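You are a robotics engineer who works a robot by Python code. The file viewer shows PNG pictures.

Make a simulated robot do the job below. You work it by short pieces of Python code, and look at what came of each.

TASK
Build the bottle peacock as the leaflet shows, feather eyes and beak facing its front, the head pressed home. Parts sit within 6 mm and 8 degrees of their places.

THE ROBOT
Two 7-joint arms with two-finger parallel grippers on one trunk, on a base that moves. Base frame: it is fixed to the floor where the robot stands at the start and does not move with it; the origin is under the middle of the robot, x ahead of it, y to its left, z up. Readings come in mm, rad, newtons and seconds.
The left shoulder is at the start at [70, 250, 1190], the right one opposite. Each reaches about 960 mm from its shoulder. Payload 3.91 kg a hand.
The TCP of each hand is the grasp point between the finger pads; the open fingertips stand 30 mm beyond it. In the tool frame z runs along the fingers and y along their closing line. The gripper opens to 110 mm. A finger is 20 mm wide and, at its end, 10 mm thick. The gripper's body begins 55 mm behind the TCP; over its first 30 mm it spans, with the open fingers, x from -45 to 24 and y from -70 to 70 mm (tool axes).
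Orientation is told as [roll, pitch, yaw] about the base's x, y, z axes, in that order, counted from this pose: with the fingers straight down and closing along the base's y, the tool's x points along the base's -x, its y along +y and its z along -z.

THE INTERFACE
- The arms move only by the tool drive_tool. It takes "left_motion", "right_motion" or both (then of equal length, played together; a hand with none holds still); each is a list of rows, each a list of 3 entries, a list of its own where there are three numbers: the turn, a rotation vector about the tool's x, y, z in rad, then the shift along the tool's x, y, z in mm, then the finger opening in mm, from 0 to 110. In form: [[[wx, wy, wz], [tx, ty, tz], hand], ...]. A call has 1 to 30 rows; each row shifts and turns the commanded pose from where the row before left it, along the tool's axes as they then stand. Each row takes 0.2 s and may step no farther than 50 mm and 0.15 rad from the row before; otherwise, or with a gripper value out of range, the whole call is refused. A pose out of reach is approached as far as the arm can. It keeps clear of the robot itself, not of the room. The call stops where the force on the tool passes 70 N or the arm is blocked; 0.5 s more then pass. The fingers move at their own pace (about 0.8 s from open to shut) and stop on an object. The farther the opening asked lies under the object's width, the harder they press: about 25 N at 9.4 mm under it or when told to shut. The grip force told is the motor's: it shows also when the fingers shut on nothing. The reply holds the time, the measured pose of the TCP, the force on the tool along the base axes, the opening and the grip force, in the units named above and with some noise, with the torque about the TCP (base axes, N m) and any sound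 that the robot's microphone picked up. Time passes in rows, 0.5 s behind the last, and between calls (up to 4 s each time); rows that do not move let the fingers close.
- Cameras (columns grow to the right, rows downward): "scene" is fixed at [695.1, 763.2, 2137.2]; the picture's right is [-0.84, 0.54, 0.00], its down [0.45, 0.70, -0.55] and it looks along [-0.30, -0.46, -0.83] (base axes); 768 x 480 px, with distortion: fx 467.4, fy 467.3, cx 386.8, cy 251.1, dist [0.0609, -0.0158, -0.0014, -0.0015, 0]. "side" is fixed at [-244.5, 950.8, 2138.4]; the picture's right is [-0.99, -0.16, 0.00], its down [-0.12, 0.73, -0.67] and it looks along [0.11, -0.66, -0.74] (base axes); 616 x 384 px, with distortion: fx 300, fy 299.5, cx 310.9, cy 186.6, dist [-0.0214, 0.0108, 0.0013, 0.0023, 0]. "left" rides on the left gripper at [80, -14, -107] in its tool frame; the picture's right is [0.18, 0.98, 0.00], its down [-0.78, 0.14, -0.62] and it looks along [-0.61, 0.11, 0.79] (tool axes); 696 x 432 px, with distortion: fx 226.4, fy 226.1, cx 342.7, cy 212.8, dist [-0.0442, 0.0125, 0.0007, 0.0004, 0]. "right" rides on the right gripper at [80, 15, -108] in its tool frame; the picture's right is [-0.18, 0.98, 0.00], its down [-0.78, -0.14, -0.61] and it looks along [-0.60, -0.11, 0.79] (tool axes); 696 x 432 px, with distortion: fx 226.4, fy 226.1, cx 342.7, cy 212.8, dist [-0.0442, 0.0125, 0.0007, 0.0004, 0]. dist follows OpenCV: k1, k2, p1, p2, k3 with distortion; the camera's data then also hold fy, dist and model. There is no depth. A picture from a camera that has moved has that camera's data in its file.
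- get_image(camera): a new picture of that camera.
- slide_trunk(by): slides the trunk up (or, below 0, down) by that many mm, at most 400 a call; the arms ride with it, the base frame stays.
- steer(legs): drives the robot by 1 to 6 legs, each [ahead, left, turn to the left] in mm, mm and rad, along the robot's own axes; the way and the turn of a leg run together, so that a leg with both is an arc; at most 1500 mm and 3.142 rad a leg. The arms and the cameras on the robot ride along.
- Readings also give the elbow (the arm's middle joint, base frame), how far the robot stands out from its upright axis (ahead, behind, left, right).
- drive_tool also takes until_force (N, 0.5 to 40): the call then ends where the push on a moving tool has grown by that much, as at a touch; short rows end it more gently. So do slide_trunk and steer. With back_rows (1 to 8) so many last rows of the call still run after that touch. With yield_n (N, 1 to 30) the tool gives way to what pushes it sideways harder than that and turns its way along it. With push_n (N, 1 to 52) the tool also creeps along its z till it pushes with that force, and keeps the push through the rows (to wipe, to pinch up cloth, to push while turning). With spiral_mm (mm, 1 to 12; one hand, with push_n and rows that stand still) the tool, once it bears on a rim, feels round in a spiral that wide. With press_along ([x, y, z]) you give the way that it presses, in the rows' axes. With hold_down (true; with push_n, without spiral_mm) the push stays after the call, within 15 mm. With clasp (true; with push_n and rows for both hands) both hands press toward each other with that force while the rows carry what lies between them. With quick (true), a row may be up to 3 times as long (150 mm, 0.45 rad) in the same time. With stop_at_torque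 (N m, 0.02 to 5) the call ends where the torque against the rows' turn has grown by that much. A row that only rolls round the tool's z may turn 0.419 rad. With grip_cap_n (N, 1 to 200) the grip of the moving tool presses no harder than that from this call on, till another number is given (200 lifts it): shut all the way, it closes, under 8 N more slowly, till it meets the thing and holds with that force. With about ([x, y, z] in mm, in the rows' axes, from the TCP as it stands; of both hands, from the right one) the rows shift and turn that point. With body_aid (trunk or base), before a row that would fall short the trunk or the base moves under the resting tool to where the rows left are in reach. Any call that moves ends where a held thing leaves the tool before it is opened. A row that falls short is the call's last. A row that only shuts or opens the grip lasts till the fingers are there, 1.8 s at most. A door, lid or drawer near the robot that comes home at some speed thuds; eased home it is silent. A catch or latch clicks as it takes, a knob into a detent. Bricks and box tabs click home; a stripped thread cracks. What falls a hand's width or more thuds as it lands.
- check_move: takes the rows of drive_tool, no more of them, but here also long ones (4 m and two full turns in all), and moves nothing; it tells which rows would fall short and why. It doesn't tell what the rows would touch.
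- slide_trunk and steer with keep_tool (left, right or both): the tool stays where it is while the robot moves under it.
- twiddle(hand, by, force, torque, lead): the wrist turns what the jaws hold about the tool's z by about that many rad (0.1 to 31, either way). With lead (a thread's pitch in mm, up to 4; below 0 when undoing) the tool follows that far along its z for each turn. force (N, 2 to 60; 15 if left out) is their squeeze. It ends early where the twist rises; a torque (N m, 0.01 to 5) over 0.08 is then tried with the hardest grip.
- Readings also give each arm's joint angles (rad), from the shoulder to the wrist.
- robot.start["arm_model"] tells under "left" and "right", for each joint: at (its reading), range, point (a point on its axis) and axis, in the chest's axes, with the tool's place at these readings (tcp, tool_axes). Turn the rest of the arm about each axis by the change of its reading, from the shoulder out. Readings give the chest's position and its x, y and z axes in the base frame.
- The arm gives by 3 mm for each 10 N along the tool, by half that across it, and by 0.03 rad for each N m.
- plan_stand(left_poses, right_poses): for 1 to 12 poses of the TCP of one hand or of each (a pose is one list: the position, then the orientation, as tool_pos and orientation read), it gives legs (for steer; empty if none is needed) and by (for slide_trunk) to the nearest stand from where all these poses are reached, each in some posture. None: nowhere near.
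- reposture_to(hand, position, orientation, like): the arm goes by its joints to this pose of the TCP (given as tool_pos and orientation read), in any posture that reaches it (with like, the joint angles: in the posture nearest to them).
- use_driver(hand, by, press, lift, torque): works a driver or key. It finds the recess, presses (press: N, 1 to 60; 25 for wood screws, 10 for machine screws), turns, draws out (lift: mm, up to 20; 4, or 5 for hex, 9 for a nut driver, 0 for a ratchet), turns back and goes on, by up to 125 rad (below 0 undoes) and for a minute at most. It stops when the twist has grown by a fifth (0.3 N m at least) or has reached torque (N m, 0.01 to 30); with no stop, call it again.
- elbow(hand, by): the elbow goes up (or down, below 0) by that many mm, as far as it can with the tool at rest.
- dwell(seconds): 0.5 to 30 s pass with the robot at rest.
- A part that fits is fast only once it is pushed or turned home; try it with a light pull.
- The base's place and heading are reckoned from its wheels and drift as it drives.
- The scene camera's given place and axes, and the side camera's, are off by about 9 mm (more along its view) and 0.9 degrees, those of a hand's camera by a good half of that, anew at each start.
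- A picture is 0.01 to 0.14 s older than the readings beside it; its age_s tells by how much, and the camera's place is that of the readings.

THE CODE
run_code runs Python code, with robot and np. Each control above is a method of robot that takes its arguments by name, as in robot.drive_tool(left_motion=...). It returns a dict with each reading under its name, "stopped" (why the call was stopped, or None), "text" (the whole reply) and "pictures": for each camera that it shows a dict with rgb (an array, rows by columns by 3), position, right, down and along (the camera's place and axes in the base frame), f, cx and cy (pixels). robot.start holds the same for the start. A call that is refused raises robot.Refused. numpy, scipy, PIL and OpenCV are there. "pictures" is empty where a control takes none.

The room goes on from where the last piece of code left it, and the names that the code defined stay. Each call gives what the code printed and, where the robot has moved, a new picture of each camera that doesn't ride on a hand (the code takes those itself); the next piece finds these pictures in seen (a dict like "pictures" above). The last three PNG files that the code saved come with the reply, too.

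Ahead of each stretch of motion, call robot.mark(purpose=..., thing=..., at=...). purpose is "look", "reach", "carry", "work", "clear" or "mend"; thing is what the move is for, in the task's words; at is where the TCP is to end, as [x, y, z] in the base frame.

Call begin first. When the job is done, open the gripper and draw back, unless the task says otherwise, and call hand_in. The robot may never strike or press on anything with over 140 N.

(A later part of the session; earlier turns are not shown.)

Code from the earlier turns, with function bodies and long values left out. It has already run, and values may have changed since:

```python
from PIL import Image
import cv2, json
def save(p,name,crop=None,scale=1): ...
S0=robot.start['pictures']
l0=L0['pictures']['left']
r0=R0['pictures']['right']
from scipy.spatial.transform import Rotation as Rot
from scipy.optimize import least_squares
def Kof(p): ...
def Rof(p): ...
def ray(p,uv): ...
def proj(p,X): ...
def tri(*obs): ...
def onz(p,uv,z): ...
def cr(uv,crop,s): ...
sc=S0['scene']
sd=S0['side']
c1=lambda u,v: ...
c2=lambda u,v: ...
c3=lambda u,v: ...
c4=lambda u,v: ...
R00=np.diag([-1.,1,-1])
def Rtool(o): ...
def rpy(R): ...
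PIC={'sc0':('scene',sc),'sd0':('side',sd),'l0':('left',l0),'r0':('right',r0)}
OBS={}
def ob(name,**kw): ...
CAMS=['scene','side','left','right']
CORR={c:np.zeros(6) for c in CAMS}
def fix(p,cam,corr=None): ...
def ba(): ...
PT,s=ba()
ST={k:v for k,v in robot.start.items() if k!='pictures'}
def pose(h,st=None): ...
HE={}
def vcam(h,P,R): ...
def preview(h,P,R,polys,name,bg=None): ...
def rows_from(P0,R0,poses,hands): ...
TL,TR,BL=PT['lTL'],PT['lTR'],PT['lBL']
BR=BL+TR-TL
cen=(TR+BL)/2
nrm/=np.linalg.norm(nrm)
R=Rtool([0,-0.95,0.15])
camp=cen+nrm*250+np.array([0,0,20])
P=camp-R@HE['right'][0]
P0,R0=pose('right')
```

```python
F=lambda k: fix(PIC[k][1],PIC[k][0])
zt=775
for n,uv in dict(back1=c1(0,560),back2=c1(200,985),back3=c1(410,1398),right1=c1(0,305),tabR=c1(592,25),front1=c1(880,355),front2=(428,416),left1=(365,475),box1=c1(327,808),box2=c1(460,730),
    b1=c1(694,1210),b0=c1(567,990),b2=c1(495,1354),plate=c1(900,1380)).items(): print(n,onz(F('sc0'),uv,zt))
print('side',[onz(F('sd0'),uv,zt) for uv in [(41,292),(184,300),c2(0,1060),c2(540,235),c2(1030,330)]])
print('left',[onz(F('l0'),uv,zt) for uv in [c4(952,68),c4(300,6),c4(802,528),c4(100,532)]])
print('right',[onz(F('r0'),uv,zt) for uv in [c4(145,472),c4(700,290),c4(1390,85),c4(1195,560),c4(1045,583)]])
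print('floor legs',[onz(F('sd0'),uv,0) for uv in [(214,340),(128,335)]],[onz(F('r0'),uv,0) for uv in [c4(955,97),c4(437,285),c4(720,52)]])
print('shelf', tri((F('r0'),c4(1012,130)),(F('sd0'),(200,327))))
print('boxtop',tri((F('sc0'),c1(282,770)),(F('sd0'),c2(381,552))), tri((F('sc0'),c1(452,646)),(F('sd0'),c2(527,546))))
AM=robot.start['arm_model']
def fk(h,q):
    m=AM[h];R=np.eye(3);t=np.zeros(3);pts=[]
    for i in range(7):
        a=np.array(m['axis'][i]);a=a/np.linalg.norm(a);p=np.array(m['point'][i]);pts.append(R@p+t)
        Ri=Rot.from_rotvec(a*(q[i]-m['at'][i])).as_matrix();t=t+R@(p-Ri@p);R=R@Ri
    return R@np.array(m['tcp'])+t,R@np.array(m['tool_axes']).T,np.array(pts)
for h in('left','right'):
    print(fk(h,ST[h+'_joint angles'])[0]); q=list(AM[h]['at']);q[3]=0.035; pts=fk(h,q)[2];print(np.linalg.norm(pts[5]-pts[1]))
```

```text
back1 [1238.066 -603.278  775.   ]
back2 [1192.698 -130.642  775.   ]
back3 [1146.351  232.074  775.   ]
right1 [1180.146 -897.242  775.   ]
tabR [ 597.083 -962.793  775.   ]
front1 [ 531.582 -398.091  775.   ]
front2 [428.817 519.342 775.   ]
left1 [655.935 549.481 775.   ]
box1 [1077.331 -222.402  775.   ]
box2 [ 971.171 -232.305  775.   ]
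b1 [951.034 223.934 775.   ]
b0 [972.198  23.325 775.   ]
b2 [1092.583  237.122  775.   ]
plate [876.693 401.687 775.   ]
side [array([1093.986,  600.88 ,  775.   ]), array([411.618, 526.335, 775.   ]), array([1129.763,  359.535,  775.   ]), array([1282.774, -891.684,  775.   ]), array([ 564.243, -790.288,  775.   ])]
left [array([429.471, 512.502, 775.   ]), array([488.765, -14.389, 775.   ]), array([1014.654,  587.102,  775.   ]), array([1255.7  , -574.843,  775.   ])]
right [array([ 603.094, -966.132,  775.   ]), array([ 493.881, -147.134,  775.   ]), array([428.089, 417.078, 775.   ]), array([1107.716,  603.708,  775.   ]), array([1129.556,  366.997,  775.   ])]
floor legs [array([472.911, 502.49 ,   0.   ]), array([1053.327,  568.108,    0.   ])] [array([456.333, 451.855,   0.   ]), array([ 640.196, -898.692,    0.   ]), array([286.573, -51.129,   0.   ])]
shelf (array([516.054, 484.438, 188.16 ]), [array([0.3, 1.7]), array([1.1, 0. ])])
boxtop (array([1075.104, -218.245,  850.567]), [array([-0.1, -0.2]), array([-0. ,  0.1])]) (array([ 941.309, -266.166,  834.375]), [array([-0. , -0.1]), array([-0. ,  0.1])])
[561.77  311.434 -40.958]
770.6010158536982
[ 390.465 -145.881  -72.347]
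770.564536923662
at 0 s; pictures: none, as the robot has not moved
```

```python
def toolcam(h):
    q=dict(l0); q['position']=HE[h][0].copy(); q['right'],q['down'],q['along']=HE[h][1].T; return fix(q,h)
tc=toolcam('left')
def onax(p,uv,ax,val):
    o,d=ray(p,uv); return o+d*(val-o[ax])/d[ax]
for n,uv in dict(tipL=c4(502,332),tipLin=c4(523,337),tipRin=c4(828,388),tipR=c4(848,388)).items(): print(n,onax(tc,uv,2,30))
for n,uv in dict(railL=c4(388,485),railR=c4(965,555),railL2=c4(332,580),railR2=c4(998,640),grL=c4(200,790),grR=c4(1085,820),grL0=c4(340,590),grR0=c4(990,652)).items(): print(n,onax(tc,uv,0,24),onax(tc,uv,0,30))
TH=np.radians(6.3); U=np.array([np.cos(TH),np.sin(TH),0]);V=np.array([-np.sin(TH),np.cos(TH),0]);Z=np.array([0,0,1.])
def uvz(u,v,z): return u*U+v*V+z*Z
def touv(X): return np.array([X@U,X@V,X[2]])
def ik(h,P,R,q0,w0=0.02):
    rg=np.array(AM[h]['range'])
    def f(q):
        p,r,_=fk(h,q); return np.concatenate([(p-P)/100,Rot.from_matrix(r.T@R).as_rotvec()*2,w0*(q-q0)*0.2])
    s=least_squares(f,np.clip(q0,rg[:,0]+.051,rg[:,1]-.051),bounds=(rg[:,0]+.05,rg[:,1]-.05),max_nfev=60)
    p,r,pts=fk(h,s.x); return s.x,np.linalg.norm(p-P),np.linalg.norm(Rot.from_matrix(r.T@R).as_rotvec()),pts
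def chest(bx,by,hd,z=1190): return np.array([bx,by,z])+Rot.from_euler('z',hd).apply([4,0,0]),Rot.from_euler('z',hd).as_matrix()
def Rfan(a,yaw=TH,s=1):
    # a>0 : feather leans to the left (+v)
    return Rot.from_euler('z',yaw).as_matrix()@Rot.from_euler('x',-a).as_matrix()@Rtool([0,0,s*np.pi/2])
import time
t=time.time()
for ub,vb,hd in [(230,-100,-45),(230,-150,-45),(230,-200,-30),(230,-50,-45),(230,-100,-60),(230,-250,-30)]:
    B=uvz(ub,vb,0);C,RC=chest(B[0],B[1],TH+np.radians(hd)); out=[]
    q=np.array(AM['left']['at']);q[6]=0
    for a in [0,20,40,60,0,-20,-40,-60]:
        ar=np.radians(a);P=uvz(1090,18+250*np.sin(ar),810+250*np.cos(ar));R=Rfan(ar)
        q,e,er,pts=ik('left',RC.T@(P-C),RC.T@R,q);out.append((a,round(e),round(er,2),q.round(1).tolist()))
    print(ub,vb,hd);[print('  ',o) for o in out]
print(time.time()-t)
```

```text
tipL [  9.963 -64.038  30.   ]
tipLin [  9.356 -57.123  30.   ]
tipRin [ 9.185 50.826 30.   ]
tipR [10.574 57.984 30.   ]
railL [ 24.    -55.96  -53.595] [ 30.    -52.156 -58.719]
railR [ 24.     52.472 -52.915] [ 30.     45.947 -58.104]
railL2 [ 24.    -54.488 -71.942] [ 30.    -50.825 -75.319]
railR2 [ 24.     49.372 -70.554] [ 30.     43.142 -74.063]
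grL [ 24.    -53.174 -95.419] [ 30.    -49.636 -96.56 ]
grR [ 24.     47.663 -94.118] [ 30.     41.596 -95.383]
grL0 [ 24.    -52.66  -73.263] [ 30.    -49.171 -76.514]
grR0 [ 24.     46.537 -72.798] [ 30.     40.578 -76.094]
230 -100 -45
   (0, 0, np.float64(0.0), [1.4, 1.4, -1.1, 1.3, -1.7, 1.8, -0.9])
   (20, 0, np.float64(0.0), [1.3, 1.6, -1.2, 1.2, -1.3, 1.5, -1.1])
   (40, 0, np.float64(0.0), [1.3, 1.7, -1.5, 1.0, -0.7, 1.4, -1.6])
   (60, 0, np.float64(0.0), [0.9, 1.5, -1.6, 0.5, 0.0, 1.6, -2.1])
   (0, 0, np.float64(0.0), [1.5, 1.4, -1.4, 1.3, -1.6, 1.7, -0.9])
   (-20, 0, np.float64(0.0), [1.6, 1.1, -1.5, 1.2, -1.8, 1.9, -0.7])
   (-40, 0, np.float64(0.0), [1.6, 0.8, -1.9, 1.0, -1.8, 2.0, -0.7])
   (-60, 0, np.float64(0.0), [1.5, 0.4, -2.2, 0.4, -1.7, 2.0, -0.9])
230 -150 -45
   (0, 0, np.float64(0.0), [1.3, 1.5, -1.2, 1.3, -1.6, 1.8, -1.0])
   (20, 0, np.float64(0.0), [1.3, 1.6, -1.3, 1.2, -1.2, 1.5, -1.2])
   (40, 0, np.float64(0.0), [1.3, 1.7, -1.5, 0.9, -0.7, 1.5, -1.7])
   (60, 4, np.float64(0.02), [0.8, 1.3, -1.7, 0.1, 0.2, 1.9, -2.1])
   (0, 0, np.float64(0.0), [1.5, 1.5, -1.3, 1.3, -1.6, 1.7, -1.0])
   (-20, 0, np.float64(0.0), [1.5, 1.2, -1.4, 1.3, -1.9, 1.9, -0.8])
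   (-40, 0, np.float64(0.0), [1.6, 0.9, -1.9, 1.1, -1.9, 2.0, -0.7])
   (-60, 0, np.float64(0.0), [1.5, 0.6, -2.2, 0.7, -1.8, 2.0, -0.7])
230 -200 -30
   (0, 0, np.float64(0.0), [1.4, 1.1, -1.2, 1.1, -1.8, 1.8, -1.1])
   (20, 0, np.float64(0.0), [1.3, 1.2, -1.1, 1.0, -1.5, 1.7, -1.3])
   (40, 0, np.float64(0.0), [1.2, 1.2, -0.9, 0.6, -1.2, 1.7, -1.7])
   (60, 21, np.float64(0.1), [1.1, 1.1, -1.1, 0.1, -0.8, 1.8, -2.0])
   (0, 0, np.float64(0.0), [1.5, 1.1, -1.2, 1.1, -1.7, 1.8, -1.1])
   (-20, 0, np.float64(0.0), [1.5, 0.9, -1.4, 1.1, -1.9, 1.9, -0.9])
   (-40, 0, np.float64(0.0), [1.5, 0.6, -1.7, 0.8, -2.0, 2.0, -0.9])
   (-60, 2, np.float64(0.01), [1.4, 0.1, -1.9, 0.1, -2.2, 1.9, -1.1])
230 -50 -45
   (0, 0, np.float64(0.0), [1.4, 1.3, -1.1, 1.3, -1.7, 1.8, -0.8])
   (20, 0, np.float64(0.0), [1.3, 1.5, -1.2, 1.3, -1.3, 1.5, -1.0])
   (40, 0, np.float64(0.0), [1.2, 1.7, -1.4, 1.1, -0.8, 1.3, -1.5])
   (60, 0, np.float64(0.0), [1.0, 1.6, -1.6, 0.8, -0.0, 1.4, -2.0])
   (0, 0, np.float64(0.0), [1.7, 1.3, -1.5, 1.3, -1.6, 1.7, -0.8])
   (-20, 0, np.float64(0.0), [1.7, 1.0, -1.7, 1.1, -1.7, 1.9, -0.7])
   (-40, 0, np.float64(0.0), [1.6, 0.7, -1.9, 0.8, -1.8, 2.0, -0.7])
   (-60, 10, np.float64(0.04), [1.4, 0.2, -2.1, 0.1, -1.9, 1.9, -1.0])
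230 -100 -60
   (0, 0, np.float64(0.0), [1.4, 1.8, -1.3, 1.4, -1.6, 1.7, -0.9])
   (20, 0, np.float64(0.0), [1.6, 2.0, -1.5, 1.3, -1.3, 1.6, -1.2])
   (40, 0, np.float64(0.0), [1.9, 2.0, -1.7, 1.0, -1.1, 1.6, -1.5])
   (60, 0, np.float64(0.0), [2.4, 1.9, -2.0, 0.3, -1.0, 1.9, -1.9])
   (0, 0, np.float64(0.0), [2.3, 1.8, -1.9, 1.4, -1.8, 1.9, -0.9])
   (-20, 0, np.float64(0.0), [2.1, 1.5, -2.1, 1.4, -1.8, 1.9, -0.7])
   (-40, 0, np.float64(0.0), [1.9, 1.2, -2.2, 1.2, -1.8, 1.9, -0.6])
   (-60, 0, np.float64(0.0), [1.6, 0.9, -2.3, 0.9, -1.7, 2.0, -0.6])
230 -250 -30
   (0, 0, np.float64(0.0), [1.4, 1.1, -1.2, 1.1, -1.8, 1.8, -1.2])
   (20, 0, np.float64(0.0), [1.3, 1.2, -1.1, 0.9, -1.5, 1.7, -1.4])
   (40, 0, np.float64(0.0), [1.4, 1.1, -1.0, 0.1, -1.4, 1.8, -1.9])
   (60, 36, np.float64(0.17), [1.1, 1.1, -0.9, 0.1, -0.9, 1.8, -2.0])
   (0, 0, np.float64(0.0), [1.4, 1.1, -1.1, 1.1, -1.8, 1.8, -1.2])
   (-20, 0, np.float64(0.0), [1.4, 0.9, -1.2, 1.1, -2.0, 1.9, -1.0])
   (-40, 0, np.float64(0.0), [1.5, 0.7, -1.7, 0.9, -2.0, 2.0, -0.9])
   (-60, 0, np.float64(0.0), [1.4, 0.4, -1.9, 0.5, -2.1, 2.0, -0.9])
7.300913572311401
at 0 s; pictures: none, as the robot has not moved
```

```python
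def grab(cam,n=1):
    ps=[robot.get_image(camera=cam)['pictures'][cam] for i in range(n)]
    p=dict(ps[-1]); p['rgb']=np.clip(np.mean([q['rgb'].astype(float) for q in ps],0)+.5,0,255).astype(np.uint8)
    p['position']=np.mean([q['position'] for q in ps],0)
    for k in('right','down','along'): p[k]=np.mean([q[k] for q in ps],0)
    p['spread']=np.std([q['position'] for q in ps],0); return p
sA=grab('scene',6); lA=grab('left',6); print(lA['position'],lA['spread'],lA['along'])
save(sA,'s.png',crop=(120,365,230,475),scale=10)
def rectify(p,O,ex,ey,w,h,s,name=None):
    gx,gy=np.meshgrid(np.arange(int(w*s))/s,np.arange(int(h*s))/s)
    X=O+gx[...,None]*ex+gy[...,None]*ey
    c=(X.reshape(-1,3)-p['position'])@Rof(p); x=c[:,0]/c[:,2];y=c[:,1]/c[:,2];k1,k2,p1,p2,k3=p['dist'];r2=x*x+y*y;g=1+k1*r2+k2*r2*r2
    u=p['f']*(x*g+2*p1*x*y+p2*(r2+2*x*x))+p['cx'];v=p['fy']*(y*g+p1*(r2+2*y*y)+2*p2*x*y)+p['cy']
    im=cv2.remap(p['rgb'],u.reshape(gx.shape).astype(np.float32),v.reshape(gx.shape).astype(np.float32),cv2.INTER_CUBIC)
    if name: Image.fromarray(im).save(name)
    return im
ex=(TR-TL)/np.linalg.norm(TR-TL);ey=(BL-TL)/np.linalg.norm(BL-TL)
rectify(fix(sA,'scene'),TL-10*ex-10*ey,ex,ey,435,315,2.5,'leaf.png');
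```

```text
[ 489.8  297.9 1252.7] [0. 0. 0.] [ 0.605  0.11  -0.789]
at 0 s; pictures: s.png, leaf.png
```

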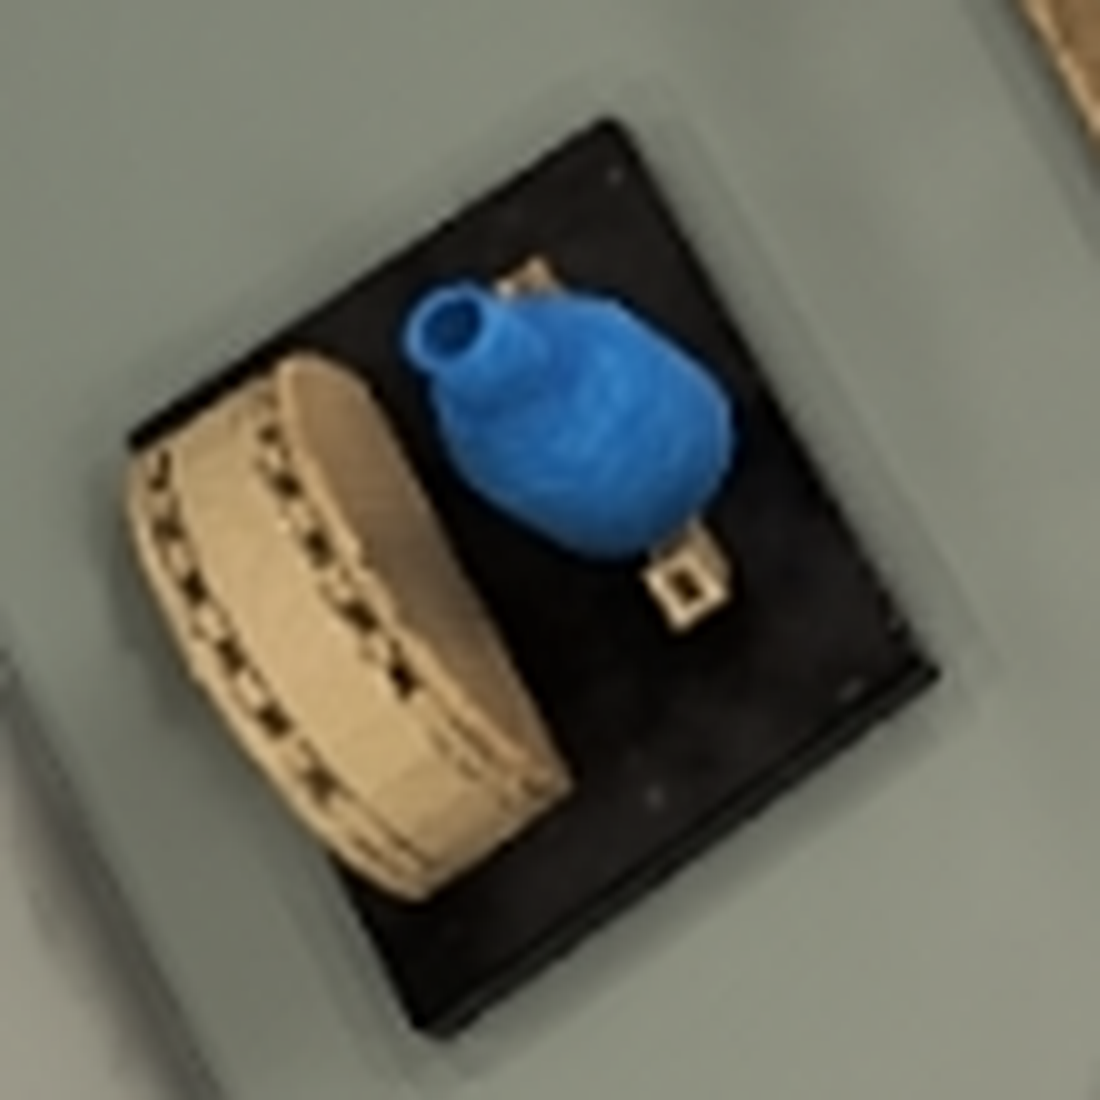

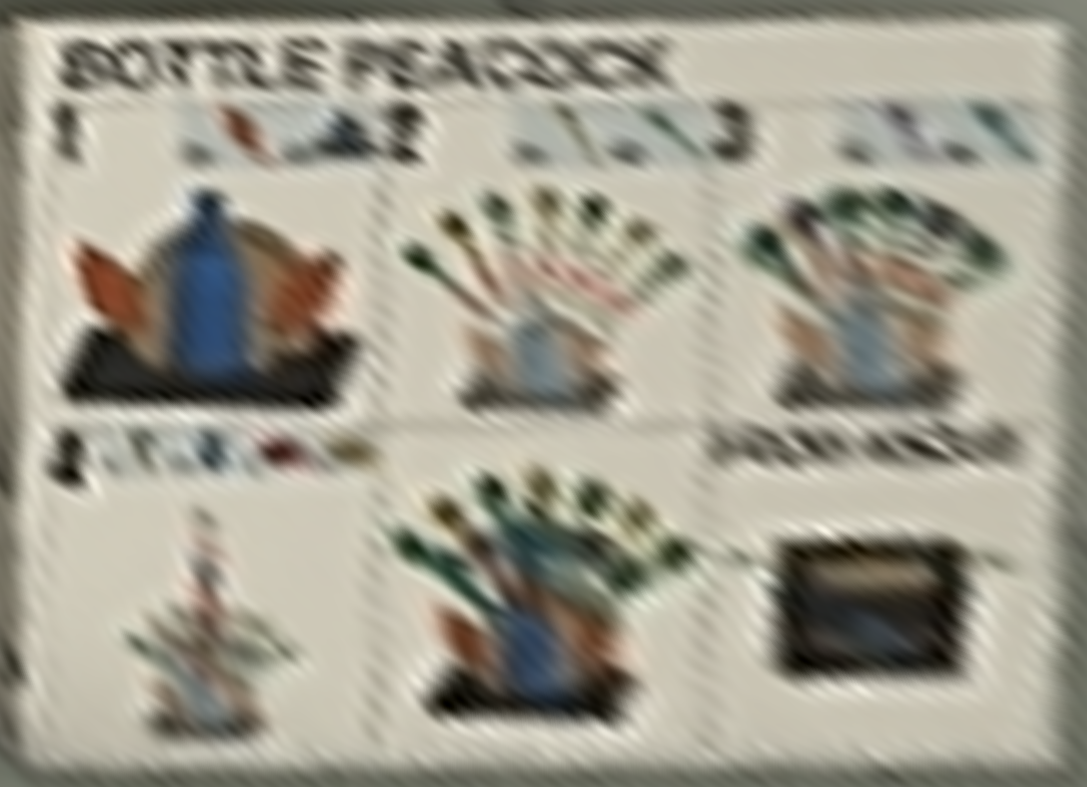

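```python
def upd(r):
    global ST
    for k,v in r.items():
        if k not in('pictures','text'): ST[k]=v
    return r
robot.mark(purpose='reach',thing='the stand at the table for the bottle peacock',at=[875,-180,1143])
r=upd(robot.steer(legs=[[245,15,-0.675]])); print(r['text'])
l1=grab('left',3); r1=grab('right',3)
for h,p in (('left',l1),('right',r1)):
    P,R=pose(h); print(h,R.T@(p['position']-P),Rot.from_matrix(HE[h][1].T@R.T@Rof(p)).as_rotvec())
save(l1,'l.png',scale=2); save(r1,'r.png',scale=2)
```

```text
time: 2.6
left_tool_pos: [874.5, -176.0, 1143.8]
left_orientation: [0.0, 0.002, -0.667]
left_ft_force: [0.6, -0.1, -0.2]
left_torque: [-0.01, 0.01, -0.02]
left_width: 109.6
left_grip_force: 0.0
left_joint angles: [1.487, 0.897, -1.065, 1.763, -1.539, 2.011, -2.283]
left_elbow: [835.6, 162.1, 1176.9]
right_tool_pos: [457.3, -427.4, 1114.9]
right_orientation: [-0.001, 0.006, -0.668]
right_ft_force: [-0.5, 0.0, -0.4]
right_torque: [0.0, 0.01, 0.01]
right_width: 109.9
right_grip_force: 0.0
right_joint angles: [1.456, 0.675, -1.066, 2.278, -1.353, 1.957, -1.52]
right_elbow: [242.2, -690.7, 1161.3]
trunk travel left (down, up): [-625.0, 315.0]
robot x, y, heading: [228.0, -68.7, -0.668]
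stands out: [630.0, 290.0, 637.0, 568.0]
chest position: [237.0, -69.8, 1189.7]
chest axes: [[0.7852, -0.6193, -0.0044], [0.6193, 0.7852, -0.0004], [0.0037, -0.0024, 1.0]]
left [  80.618  -14.433 -107.539] [ 0.002 -0.    -0.001]
right [  80.425   13.364 -105.033] [-0.001 -0.002  0.   ]
at 3 s; pictures: scene, side, l.png, r.png
```

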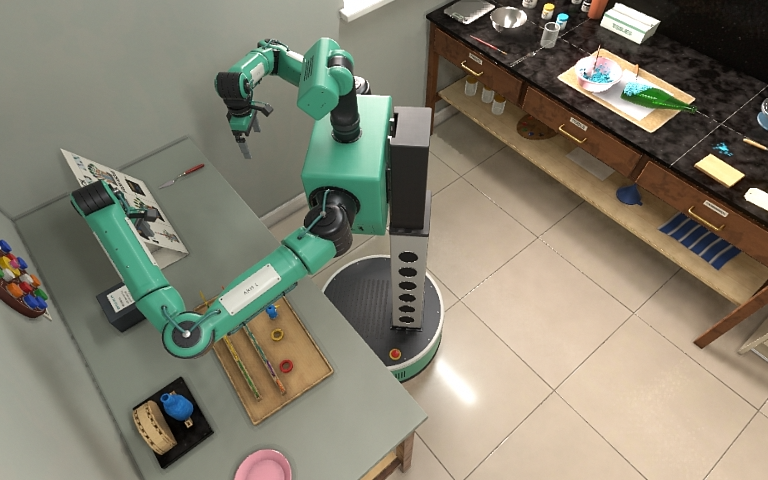

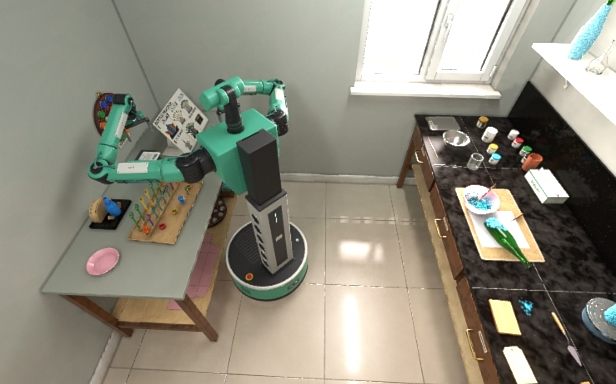

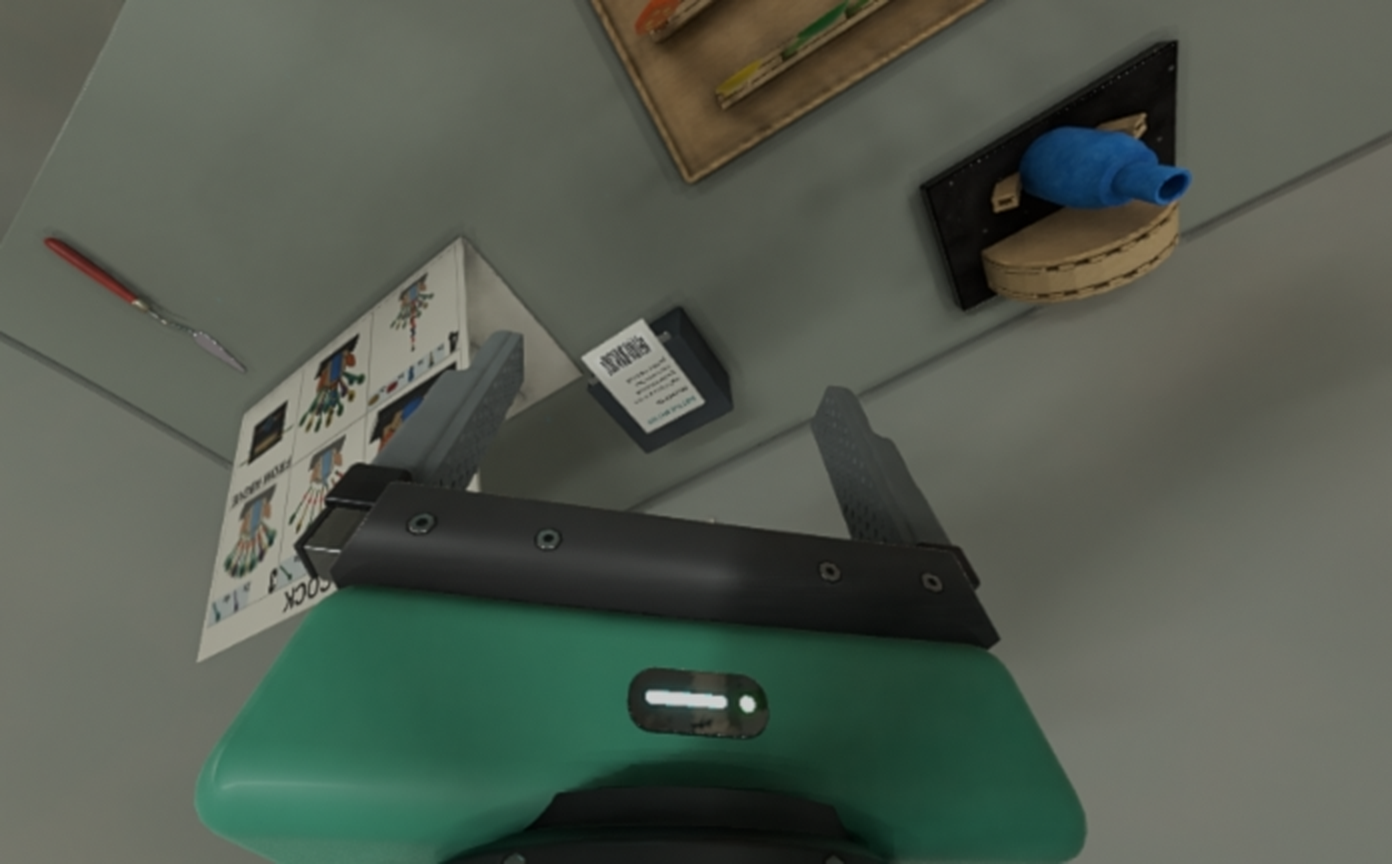

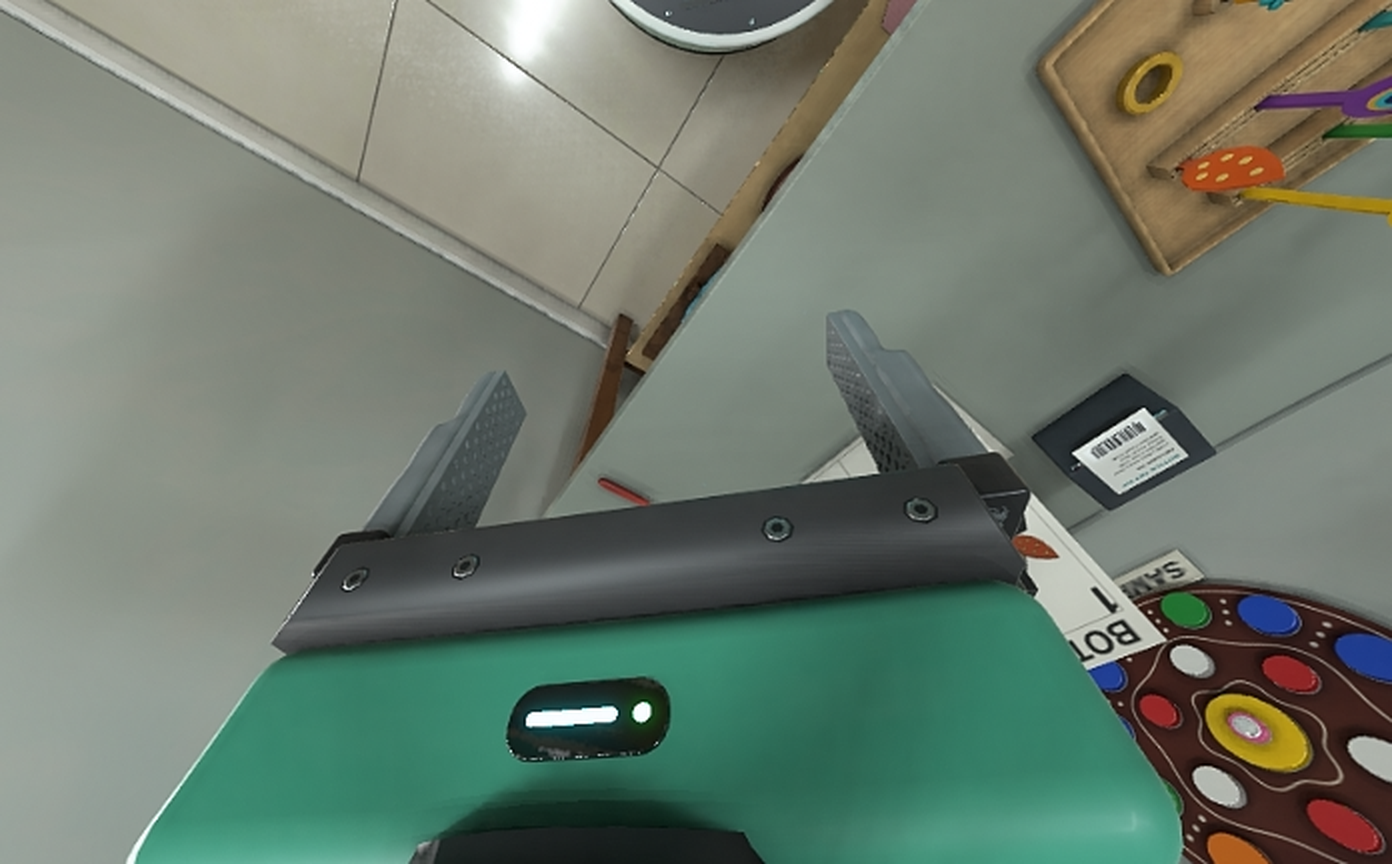

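```python
HE['left']=(np.array([80.4,-14.3,-107.5]),HE['left'][1]); HE['right']=(np.array([80.3,14.8,-107.5]),HE['right'][1])
maskR=np.zeros((432,696),np.uint8)
cv2.fillPoly(maskR,[(np.array([(130,864),(270,650),(315,570),(340,535),(368,530),(435,425),(500,368),(528,412),(478,525),(875,470),(825,365),(825,310),(855,310),(912,350),(985,455),(1030,490),(1040,600),(1185,800),(1185,864)])/2).astype(np.int32)],1)
def inchest(P,R,st=None):
    st=st or ST; C=np.array(st['chest position']);RC=np.array(st['chest axes']).T
    return RC.T@(P-C),RC.T@R
print(fk('left',ST['left_joint angles'])[0],inchest(*pose('left'))[0], np.array(ST['chest axes'])@(pose('left')[0]-ST['chest position']))
```

```text
[562.309 310.84  -40.961] [566.537 311.434 -43.286] [566.537 311.434 -43.286]
at 3 s; pictures: none, as the robot has not moved
```

```python
gs=np.array([TL+a*(TR-TL)+b*(BL-TL) for a in np.linspace(.03,.97,9) for b in np.linspace(.12,.95,7)])
P0,R0=pose('right'); q0=np.array(ST['right_joint angles']); cands=[]
rng=np.random.default_rng(0)
def score(P,R):
    c=vcam('right',P,R)
    if ((gs-c['position'])@c['along']).min()<30: return -1,0
    uv=proj(c,gs); ok=(uv[:,0]>2)&(uv[:,0]<693)&(uv[:,1]>2)&(uv[:,1]<429)
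    ok[ok]&=maskR[uv[ok,1].astype(int),uv[ok,0].astype(int)]==0
    J=np.stack([proj(c,gs+ex)-uv,proj(c,gs+ey)-uv],-1); sv=np.linalg.svd(J,compute_uv=False)[:,1]
    return ok.mean(),np.percentile(sv,20)
for i in range(6000):
    o=[rng.uniform(-.6,.6),rng.uniform(-1.4,-.3),rng.uniform(-1.2,.8)]; R=Rtool(o)
    R=R@Rot.from_euler('z',rng.uniform(-.8,.8)).as_matrix()
    camp=cen+nrm*rng.uniform(200,300)+ex*rng.uniform(-60,60)+ey*rng.uniform(-110,40); P=camp-R@HE['right'][0]
    a,b=score(P,R)
    if a>.97: cands.append((b,a,P,R))
cands.sort(key=lambda c:-c[0]); print(len(cands))
for b,a,P,R in cands[:14]:
    q,e,er,_=ik('right',*inchest(P,R),q0); print(round(b,2),round(a,2),P.round(),rpy(R).round(2),round(e),round(er,2),q.round(2),round((P+30*R[:,2]-cen)@nrm))
```

```text
0
at 3 s; pictures: none, as the robot has not moved
```

```python
cands=[]
for i in range(9000):
    o=[rng.uniform(-.4,.4),rng.uniform(-1.3,-.2),rng.uniform(-.5,.5)]; R=Rtool(o)
    R=R@Rot.from_euler('z',rng.uniform(-.5,.5)).as_matrix()
    camp=cen+nrm*rng.uniform(220,360)+ex*rng.uniform(-60,60)+ey*rng.uniform(-200,20); P=camp-R@HE['right'][0]
    a,b=score(P,R)
    if a>.92: cands.append((b,a,P,R))
cands.sort(key=lambda c:-c[0]); print(len(cands))
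for b,a,P,R in cands[:14]:
    q,e,er,_=ik('right',*inchest(P,R),q0); print(round(b,2),round(a,2),P.round(),rpy(R).round(2),round(e),round(er,2),q.round(2),round((P+30*R[:,2]-cen)@nrm))
```

```text
291
0.8 0.92 [ 810. -549. 1058.] [ 0.23 -0.51  0.1 ] 11 0.13 [ 1.53  0.38 -1.43  1.3  -1.57  1.13 -2.95] 116
0.79 0.92 [ 798. -534. 1048.] [-0.15 -0.43  0.36] 6 0.08 [ 1.81  0.34 -1.87  1.42 -1.57  0.96 -2.95] 121
0.78 0.92 [ 854. -518. 1064.] [ 0.15 -0.31  0.26] 24 0.24 [ 1.61  0.19 -1.5   1.13 -1.57  1.28 -2.95] 84
0.78 0.94 [ 826. -534. 1074.] [ 0.11 -0.37  0.13] 10 0.11 [ 1.61  0.27 -1.48  1.18 -1.57  1.28 -2.95] 112
0.77 0.92 [ 827. -568. 1063.] [ 0.   -0.41  0.32] 20 0.23 [ 1.73  0.32 -1.73  1.28 -1.57  1.06 -2.95] 106
0.77 0.95 [ 800. -521. 1048.] [ 0.08 -0.5   0.33] 14 0.18 [ 1.66  0.39 -1.65  1.43 -1.57  1.01 -2.95] 119
0.76 0.94 [ 837. -519. 1070.] [ 0.25 -0.33  0.14] 17 0.17 [ 1.53  0.22 -1.34  1.12 -1.57  1.36 -2.95] 101
0.75 0.94 [ 789. -561. 1059.] [-0.04 -0.53  0.3 ] 10 0.12 [ 1.75  0.44 -1.77  1.44 -1.57  0.93 -2.95] 134
0.75 0.92 [ 789. -545. 1039.] [ 0.09 -0.53  0.3 ] 14 0.18 [ 1.66  0.44 -1.68  1.45 -1.57  0.96 -2.95] 124
0.75 0.92 [ 864. -568. 1044.] [ 0.02 -0.24  0.14] 20 0.19 [ 1.66  0.15 -1.65  0.98 -1.57  1.26 -2.95] 68
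0.75 0.92 [ 828. -514. 1098.] [ 0.28 -0.4   0.13] 14 0.15 [ 1.52  0.25 -1.27  1.18 -1.57  1.36 -2.95] 121
0.74 0.92 [ 800. -631. 1084.] [-0.03 -0.49  0.19] 14 0.17 [ 1.75  0.44 -1.73  1.3  -1.57  1.01 -2.95] 142
0.73 0.92 [ 822. -548. 1086.] [ 0.31 -0.41  0.08] 16 0.16 [ 1.51  0.3  -1.27  1.17 -1.57  1.34 -2.95] 122
0.72 0.92 [ 860. -604. 1040.] [ 0.12 -0.24  0.21] 35 0.34 [ 1.63  0.21 -1.62  1.02 -1.57  1.23 -2.95] 71
at 3 s; pictures: none, as the robot has not moved
```

```python
from scipy.optimize import minimize
cands=[]
for i in range(14000):
    o=[rng.uniform(-.2,.9),rng.uniform(-1.0,0.0),rng.uniform(-1.3,-.1)]; R=Rtool(o)
    camp=cen+nrm*rng.uniform(170,320)+ex*rng.uniform(-120,100)+ey*rng.uniform(-200,20); P=camp-R@HE['right'][0]
    a,b=score(P,R)
    if a>.92 and (P+30*R[:,2]-cen)@nrm>90: cands.append((b,a,P,R))
cands.sort(key=lambda c:-c[0]); print(len(cands)); good=[]
for b,a,P,R in cands[:40]:
    q,e,er,_=ik('right',*inchest(P,R),q0)
    if e<2: good.append((P,R));print(round(b,2),round(a,2),P.round(),rpy(R).round(2),round(e),round(er,2),q.round(2),round((P+30*R[:,2]-cen)@nrm))
P,R=good[0]
preview('right',P,R,[[TL,TR,BR,BL,TL],[(TL+BL)/2,(TR+BR)/2]],'p.png')
```

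```text
27
0.74 0.95 [ 815. -472. 1123.] [ 0.36 -0.39 -0.11] 0 0.0 [ 1.48  0.22 -1.13  1.22 -1.61  1.44 -2.81] 143
0.61 0.95 [ 872. -481. 1114.] [ 0.33 -0.21 -0.16] 0 0.0 [ 1.58 -0.03 -1.19  0.71 -1.57  1.56 -2.94] 92
0.47 0.95 [ 783. -595. 1115.] [-0.2  -0.27 -0.15] 0 0.0 [ 1.65  0.28 -1.41  1.18 -1.86  1.59 -2.75] 176
0.45 0.94 [ 815. -604. 1103.] [-0.17 -0.18 -0.29] 0 0.0 [ 1.66  0.12 -1.44  0.88 -1.82  1.63 -2.77] 145
0.45 0.97 [ 805. -602. 1127.] [-0.1  -0.14 -0.21] 0 0.0 [ 1.67  0.14 -1.38  0.87 -1.75  1.68 -2.89] 165
0.44 0.95 [ 791. -577. 1114.] [-0.13 -0.16 -0.21] 0 0.0 [ 1.65  0.19 -1.39  1.05 -1.78  1.68 -2.75] 169
0.43 0.94 [ 814. -587. 1118.] [-0.02 -0.12 -0.34] 0 0.0 [ 1.66  0.11 -1.36  0.82 -1.73  1.68 -2.76] 152
0.42 0.94 [ 784. -549. 1114.] [ 0.01 -0.34 -0.43] 0 0.0 [ 1.6   0.29 -1.33  1.29 -1.85  1.56 -2.4 ] 169
0.41 0.94 [ 807. -591. 1140.] [-0.   -0.11 -0.39] 0 0.0 [ 1.68  0.12 -1.34  0.81 -1.71  1.72 -2.73] 170
0.37 0.97 [ 803. -538. 1147.] [-0.08 -0.16 -0.31] 0 0.0 [ 1.69  0.12 -1.36  1.01 -1.74  1.73 -2.63] 174
0.36 0.92 [ 793. -558. 1144.] [-0.08 -0.17 -0.52] 0 0.0 [ 1.69  0.15 -1.36  1.02 -1.76  1.74 -2.44] 182
at 3 s; pictures: p.png
```

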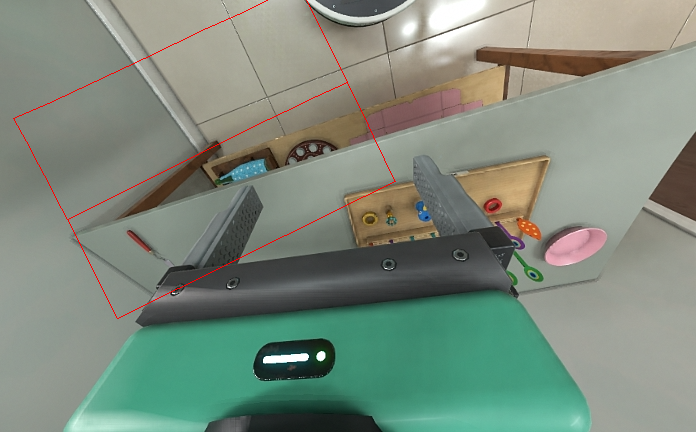

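```python
tcr=toolcam('right')
maskR=np.zeros((432,696),np.uint8)
cv2.fillPoly(maskR,[(np.array([(130,864),(270,650),(315,570),(340,535),(985,455),(1030,490),(1040,600),(1185,800),(1185,864)])/2).astype(np.int32)],1)
cv2.fillPoly(maskR,[cv2.convexHull(proj(tcr,[[x,y*s,z] for x in(-10,10) for s in(-1,1) for y,z in((11,30),(18,-55))]).astype(np.int32))],1)
dist=cv2.distanceTransform(1-np.pad(maskR,1,constant_values=1),cv2.DIST_L2,3)[1:-1,1:-1]
LP=lambda a,b:TL+a*(TR-TL)+b*(BL-TL)
gs=np.array([LP(a,b) for a,b in [(.05,.57),(.33,.57),(.17,.65),(.17,.9),(.5,.62),(.38,.72),(.62,.72),(.5,.9),(.7,.3),(.82,.22),(.94,.3),(.85,.13),(.55,.13),(.38,.3),(.5,.22),(.2,.13),(.1,.3),(.8,.7)]])
rg=np.array(AM['right']['range']); C=np.array(ST['chest position']);RC=np.array(ST['chest axes']).T
def cost(q):
    p,r,pts=fk('right',q);P=C+RC@p;R=RC@r;c=vcam('right',P,R)
    uv=proj(c,gs); cl=np.clip(uv,0,[695,431]); d=dist[cl[:,1].astype(int),cl[:,0].astype(int)]-np.linalg.norm(uv-cl,axis=1)
    J=np.stack([proj(c,gs+ex)-uv,proj(c,gs+ey)-uv],-1); sv=np.linalg.svd(J,compute_uv=False)[:,1]
    return -np.log(sv).mean()-.5*np.log(sv[:4]).mean()+.01*np.maximum(0,8-d).sum()+5*np.maximum(0,rg[:,0]+.15-q).sum()+5*np.maximum(0,q-rg[:,1]+.15).sum()+.02*max(0,100-(P+30*R[:,2]-cen)@nrm)+.3*(q[0]-1.5)**2
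q,_,_,_=ik('right',*inchest(*good[0]),q0)
s=minimize(cost,q,method='Nelder-Mead',options=dict(maxfev=3000,adaptive=True))
p,r,pts=fk('right',s.x);P=C+RC@p;R=RC@r;print(s.fun,s.x,P,rpy(R),(P+30*R[:,2]-cen)@nrm,C+pts@RC.T)
preview('right',P,R,[[TL,TR,BR,BL,TL],[(TL+BL)/2,(TR+BR)/2]],'p.png',bg=np.dstack([maskR*90]*3))
print(robot.check_move(right_motion=rows_from(P0,R0,[(P,R)],[0]))['text']);Plook,Rlook=P,R
```

```text
0.13171191112250033 [ 1.392  0.213 -1.179  1.325 -1.72   1.291 -2.846] [ 824.707 -433.536 1069.847] [ 0.307 -0.504 -0.005] 103.81909396303007 [[ 180.055 -247.775 1189.982]
 [ 133.238 -307.138 1190.012]
 [ 208.129 -398.507 1168.952]
 [ 398.08  -600.858 1126.823]
 [ 512.224 -577.449 1155.904]
 [ 736.895 -490.471 1228.436]
 [ 762.316 -474.004 1182.524]]
every row is in reach
at 3 s; pictures: scene, side, p.png
```

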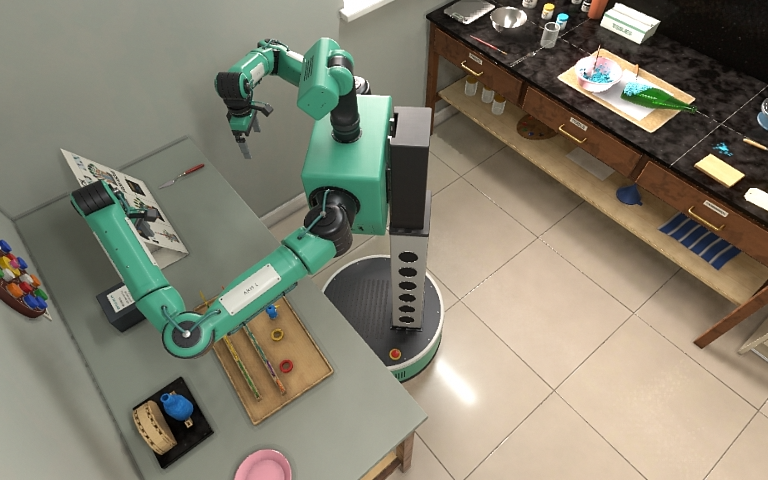

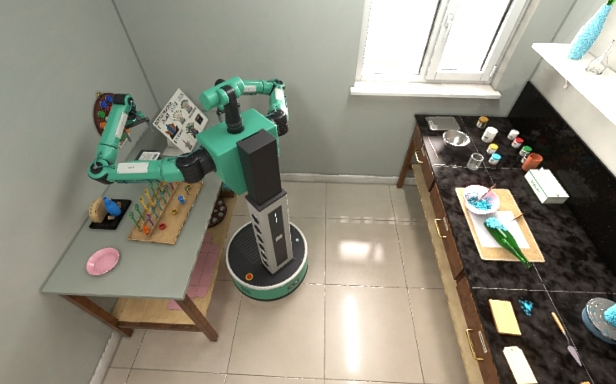

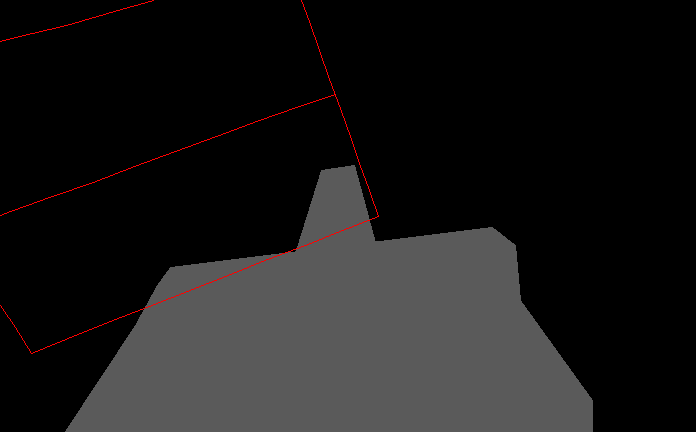

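```python
from scipy.spatial.transform import Slerp
from scipy.ndimage import gaussian_filter1d
CMD={h:pose(h) for h in('left','right')}
WID={'left':110.,'right':110.}
def plan(h,wps,w=None,vmax=45,amax=0.135,rnd=20,wfrac=(0,0.7),start=None,nmin=1):
    pts=[start or CMD[h]]+list(wps); Ps=np.array([p for p,_ in pts],float); Rs=Rot.from_matrix(np.array([r for _,r in pts]))
    L=np.array([max(np.linalg.norm(Ps[i+1]-Ps[i]),(Rs[i].inv()*Rs[i+1]).magnitude()*vmax/amax,1e-3) for i in range(len(pts)-1)])
    S=np.concatenate([[0],np.cumsum(L)]); n=max(int(S[-1])+2,20); s=np.linspace(0,S[-1],n)
    X=np.stack([np.interp(s,S,Ps[:,k]) for k in range(3)],1); Q=Slerp(S,Rs)(s).as_quat()
    for i in range(1,n):
        if Q[i]@Q[i-1]<0: Q[i]*=-1
    if len(pts)>2 and rnd>0:
        A=np.hstack([X,Q]); m=min(n-1,int(4*rnd)); Ap=np.vstack([2*A[0]-A[m:0:-1],A,2*A[-1]-A[-2:-m-2:-1]])
        A=gaussian_filter1d(Ap,rnd/2*(n/S[-1]),axis=0,mode='nearest')[m:m+n]; A[0]=np.hstack([X[0],Q[0]]);A[-1]=np.hstack([X[-1],Q[-1]]); X,Q=A[:,:3],A[:,3:]
    N=max(nmin,int(np.ceil(S[-1]/vmax)))
    while True:
        v=np.minimum(1,np.minimum((np.arange(N)+.8)/2,(N-np.arange(N)-.3)/2.2)); st=v/v.sum()*S[-1]
        if st.max()<=vmax: break
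        N+=1
    ss=np.cumsum(st); ss[-1]=S[-1]
    poses=[(np.array([np.interp(t,s,X[:,k]) for k in range(3)]),Rot.from_quat([np.interp(t,s,Q[:,k]) for k in range(4)]).as_matrix()) for t in ss]
    w=WID[h] if w is None else w
    f=np.clip((np.arange(1,N+1)/N-wfrac[0])/(wfrac[1]-wfrac[0]),0,1); ws=WID[h]+(w-WID[h])*f
    return poses,ws
LOG=[]
def brief(r,h):
    P,R=pose(h); Pc,Rc=CMD[h]
    print(h,'t',r['time'],'stop:',r['stopped'],'pos',P,'err',(P-Pc).round(1),'rot err',Rot.from_matrix(R@Rc.T).as_rotvec().round(3),'F',r[h+'_ft_force'],'T',r[h+'_torque'],'w',r[h+'_width'],'grip',r[h+'_grip_force'],'q',np.round(r[h+'_joint angles'],2))
    ex_=[l for l in r['text'].split('\n') if not l.startswith(('time','left_','right_','trunk travel','robot x','stands out','chest'))]
    if ex_: print('   ',ex_)
def run(h,poses,ws,check=True,**kw):
    rows=rows_from(*CMD[h],poses,ws)
    if check:
        t=robot.check_move(**{h+'_motion':rows})['text']
        if 'every row is in reach' not in t: raise RuntimeError(t)
    r=upd(robot.drive_tool(**{h+'_motion':rows},**kw)); CMD[h]=poses[-1]; WID[h]=float(ws[-1]); LOG.append((h,CMD[h],{k:v for k,v in r.items() if k!='pictures'})); brief(r,h)
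    if r['stopped']: CMD[h]=pose(h)
    return r
def go(h,wps,w=None,opts={},**kw):
    poses,ws=plan(h,wps,w,**kw); return run(h,poses,ws,**opts)
robot.mark(purpose='look',thing='the leaflet',at=Plook.round().tolist())
r=go('right',[(Plook,Rlook)],w=6)
r2=grab('right',6); save(r2,'r.png',scale=2)
rectify(fix(r2,'right'),TL-25*ex-25*ey,ex,ey,465,345,3.2,'leaf.png');
```

```text
right t 5.8 stop: None pos [ 821.4 -432.5 1070.2] err [-3.3  1.   0.4] rot err [-0.004  0.001 -0.004] F [0.0, -0.8, 0.3] T [-0.01, 0.0, -0.01] w 6.4 grip 0.0 q [ 1.43  0.24 -1.23  1.36 -1.68  1.26 -2.82]
    ["right joints allow a turn about the tool's z of: [5.934, -0.175]"]
at 6 s; pictures: scene, side, r.png, leaf.png
```

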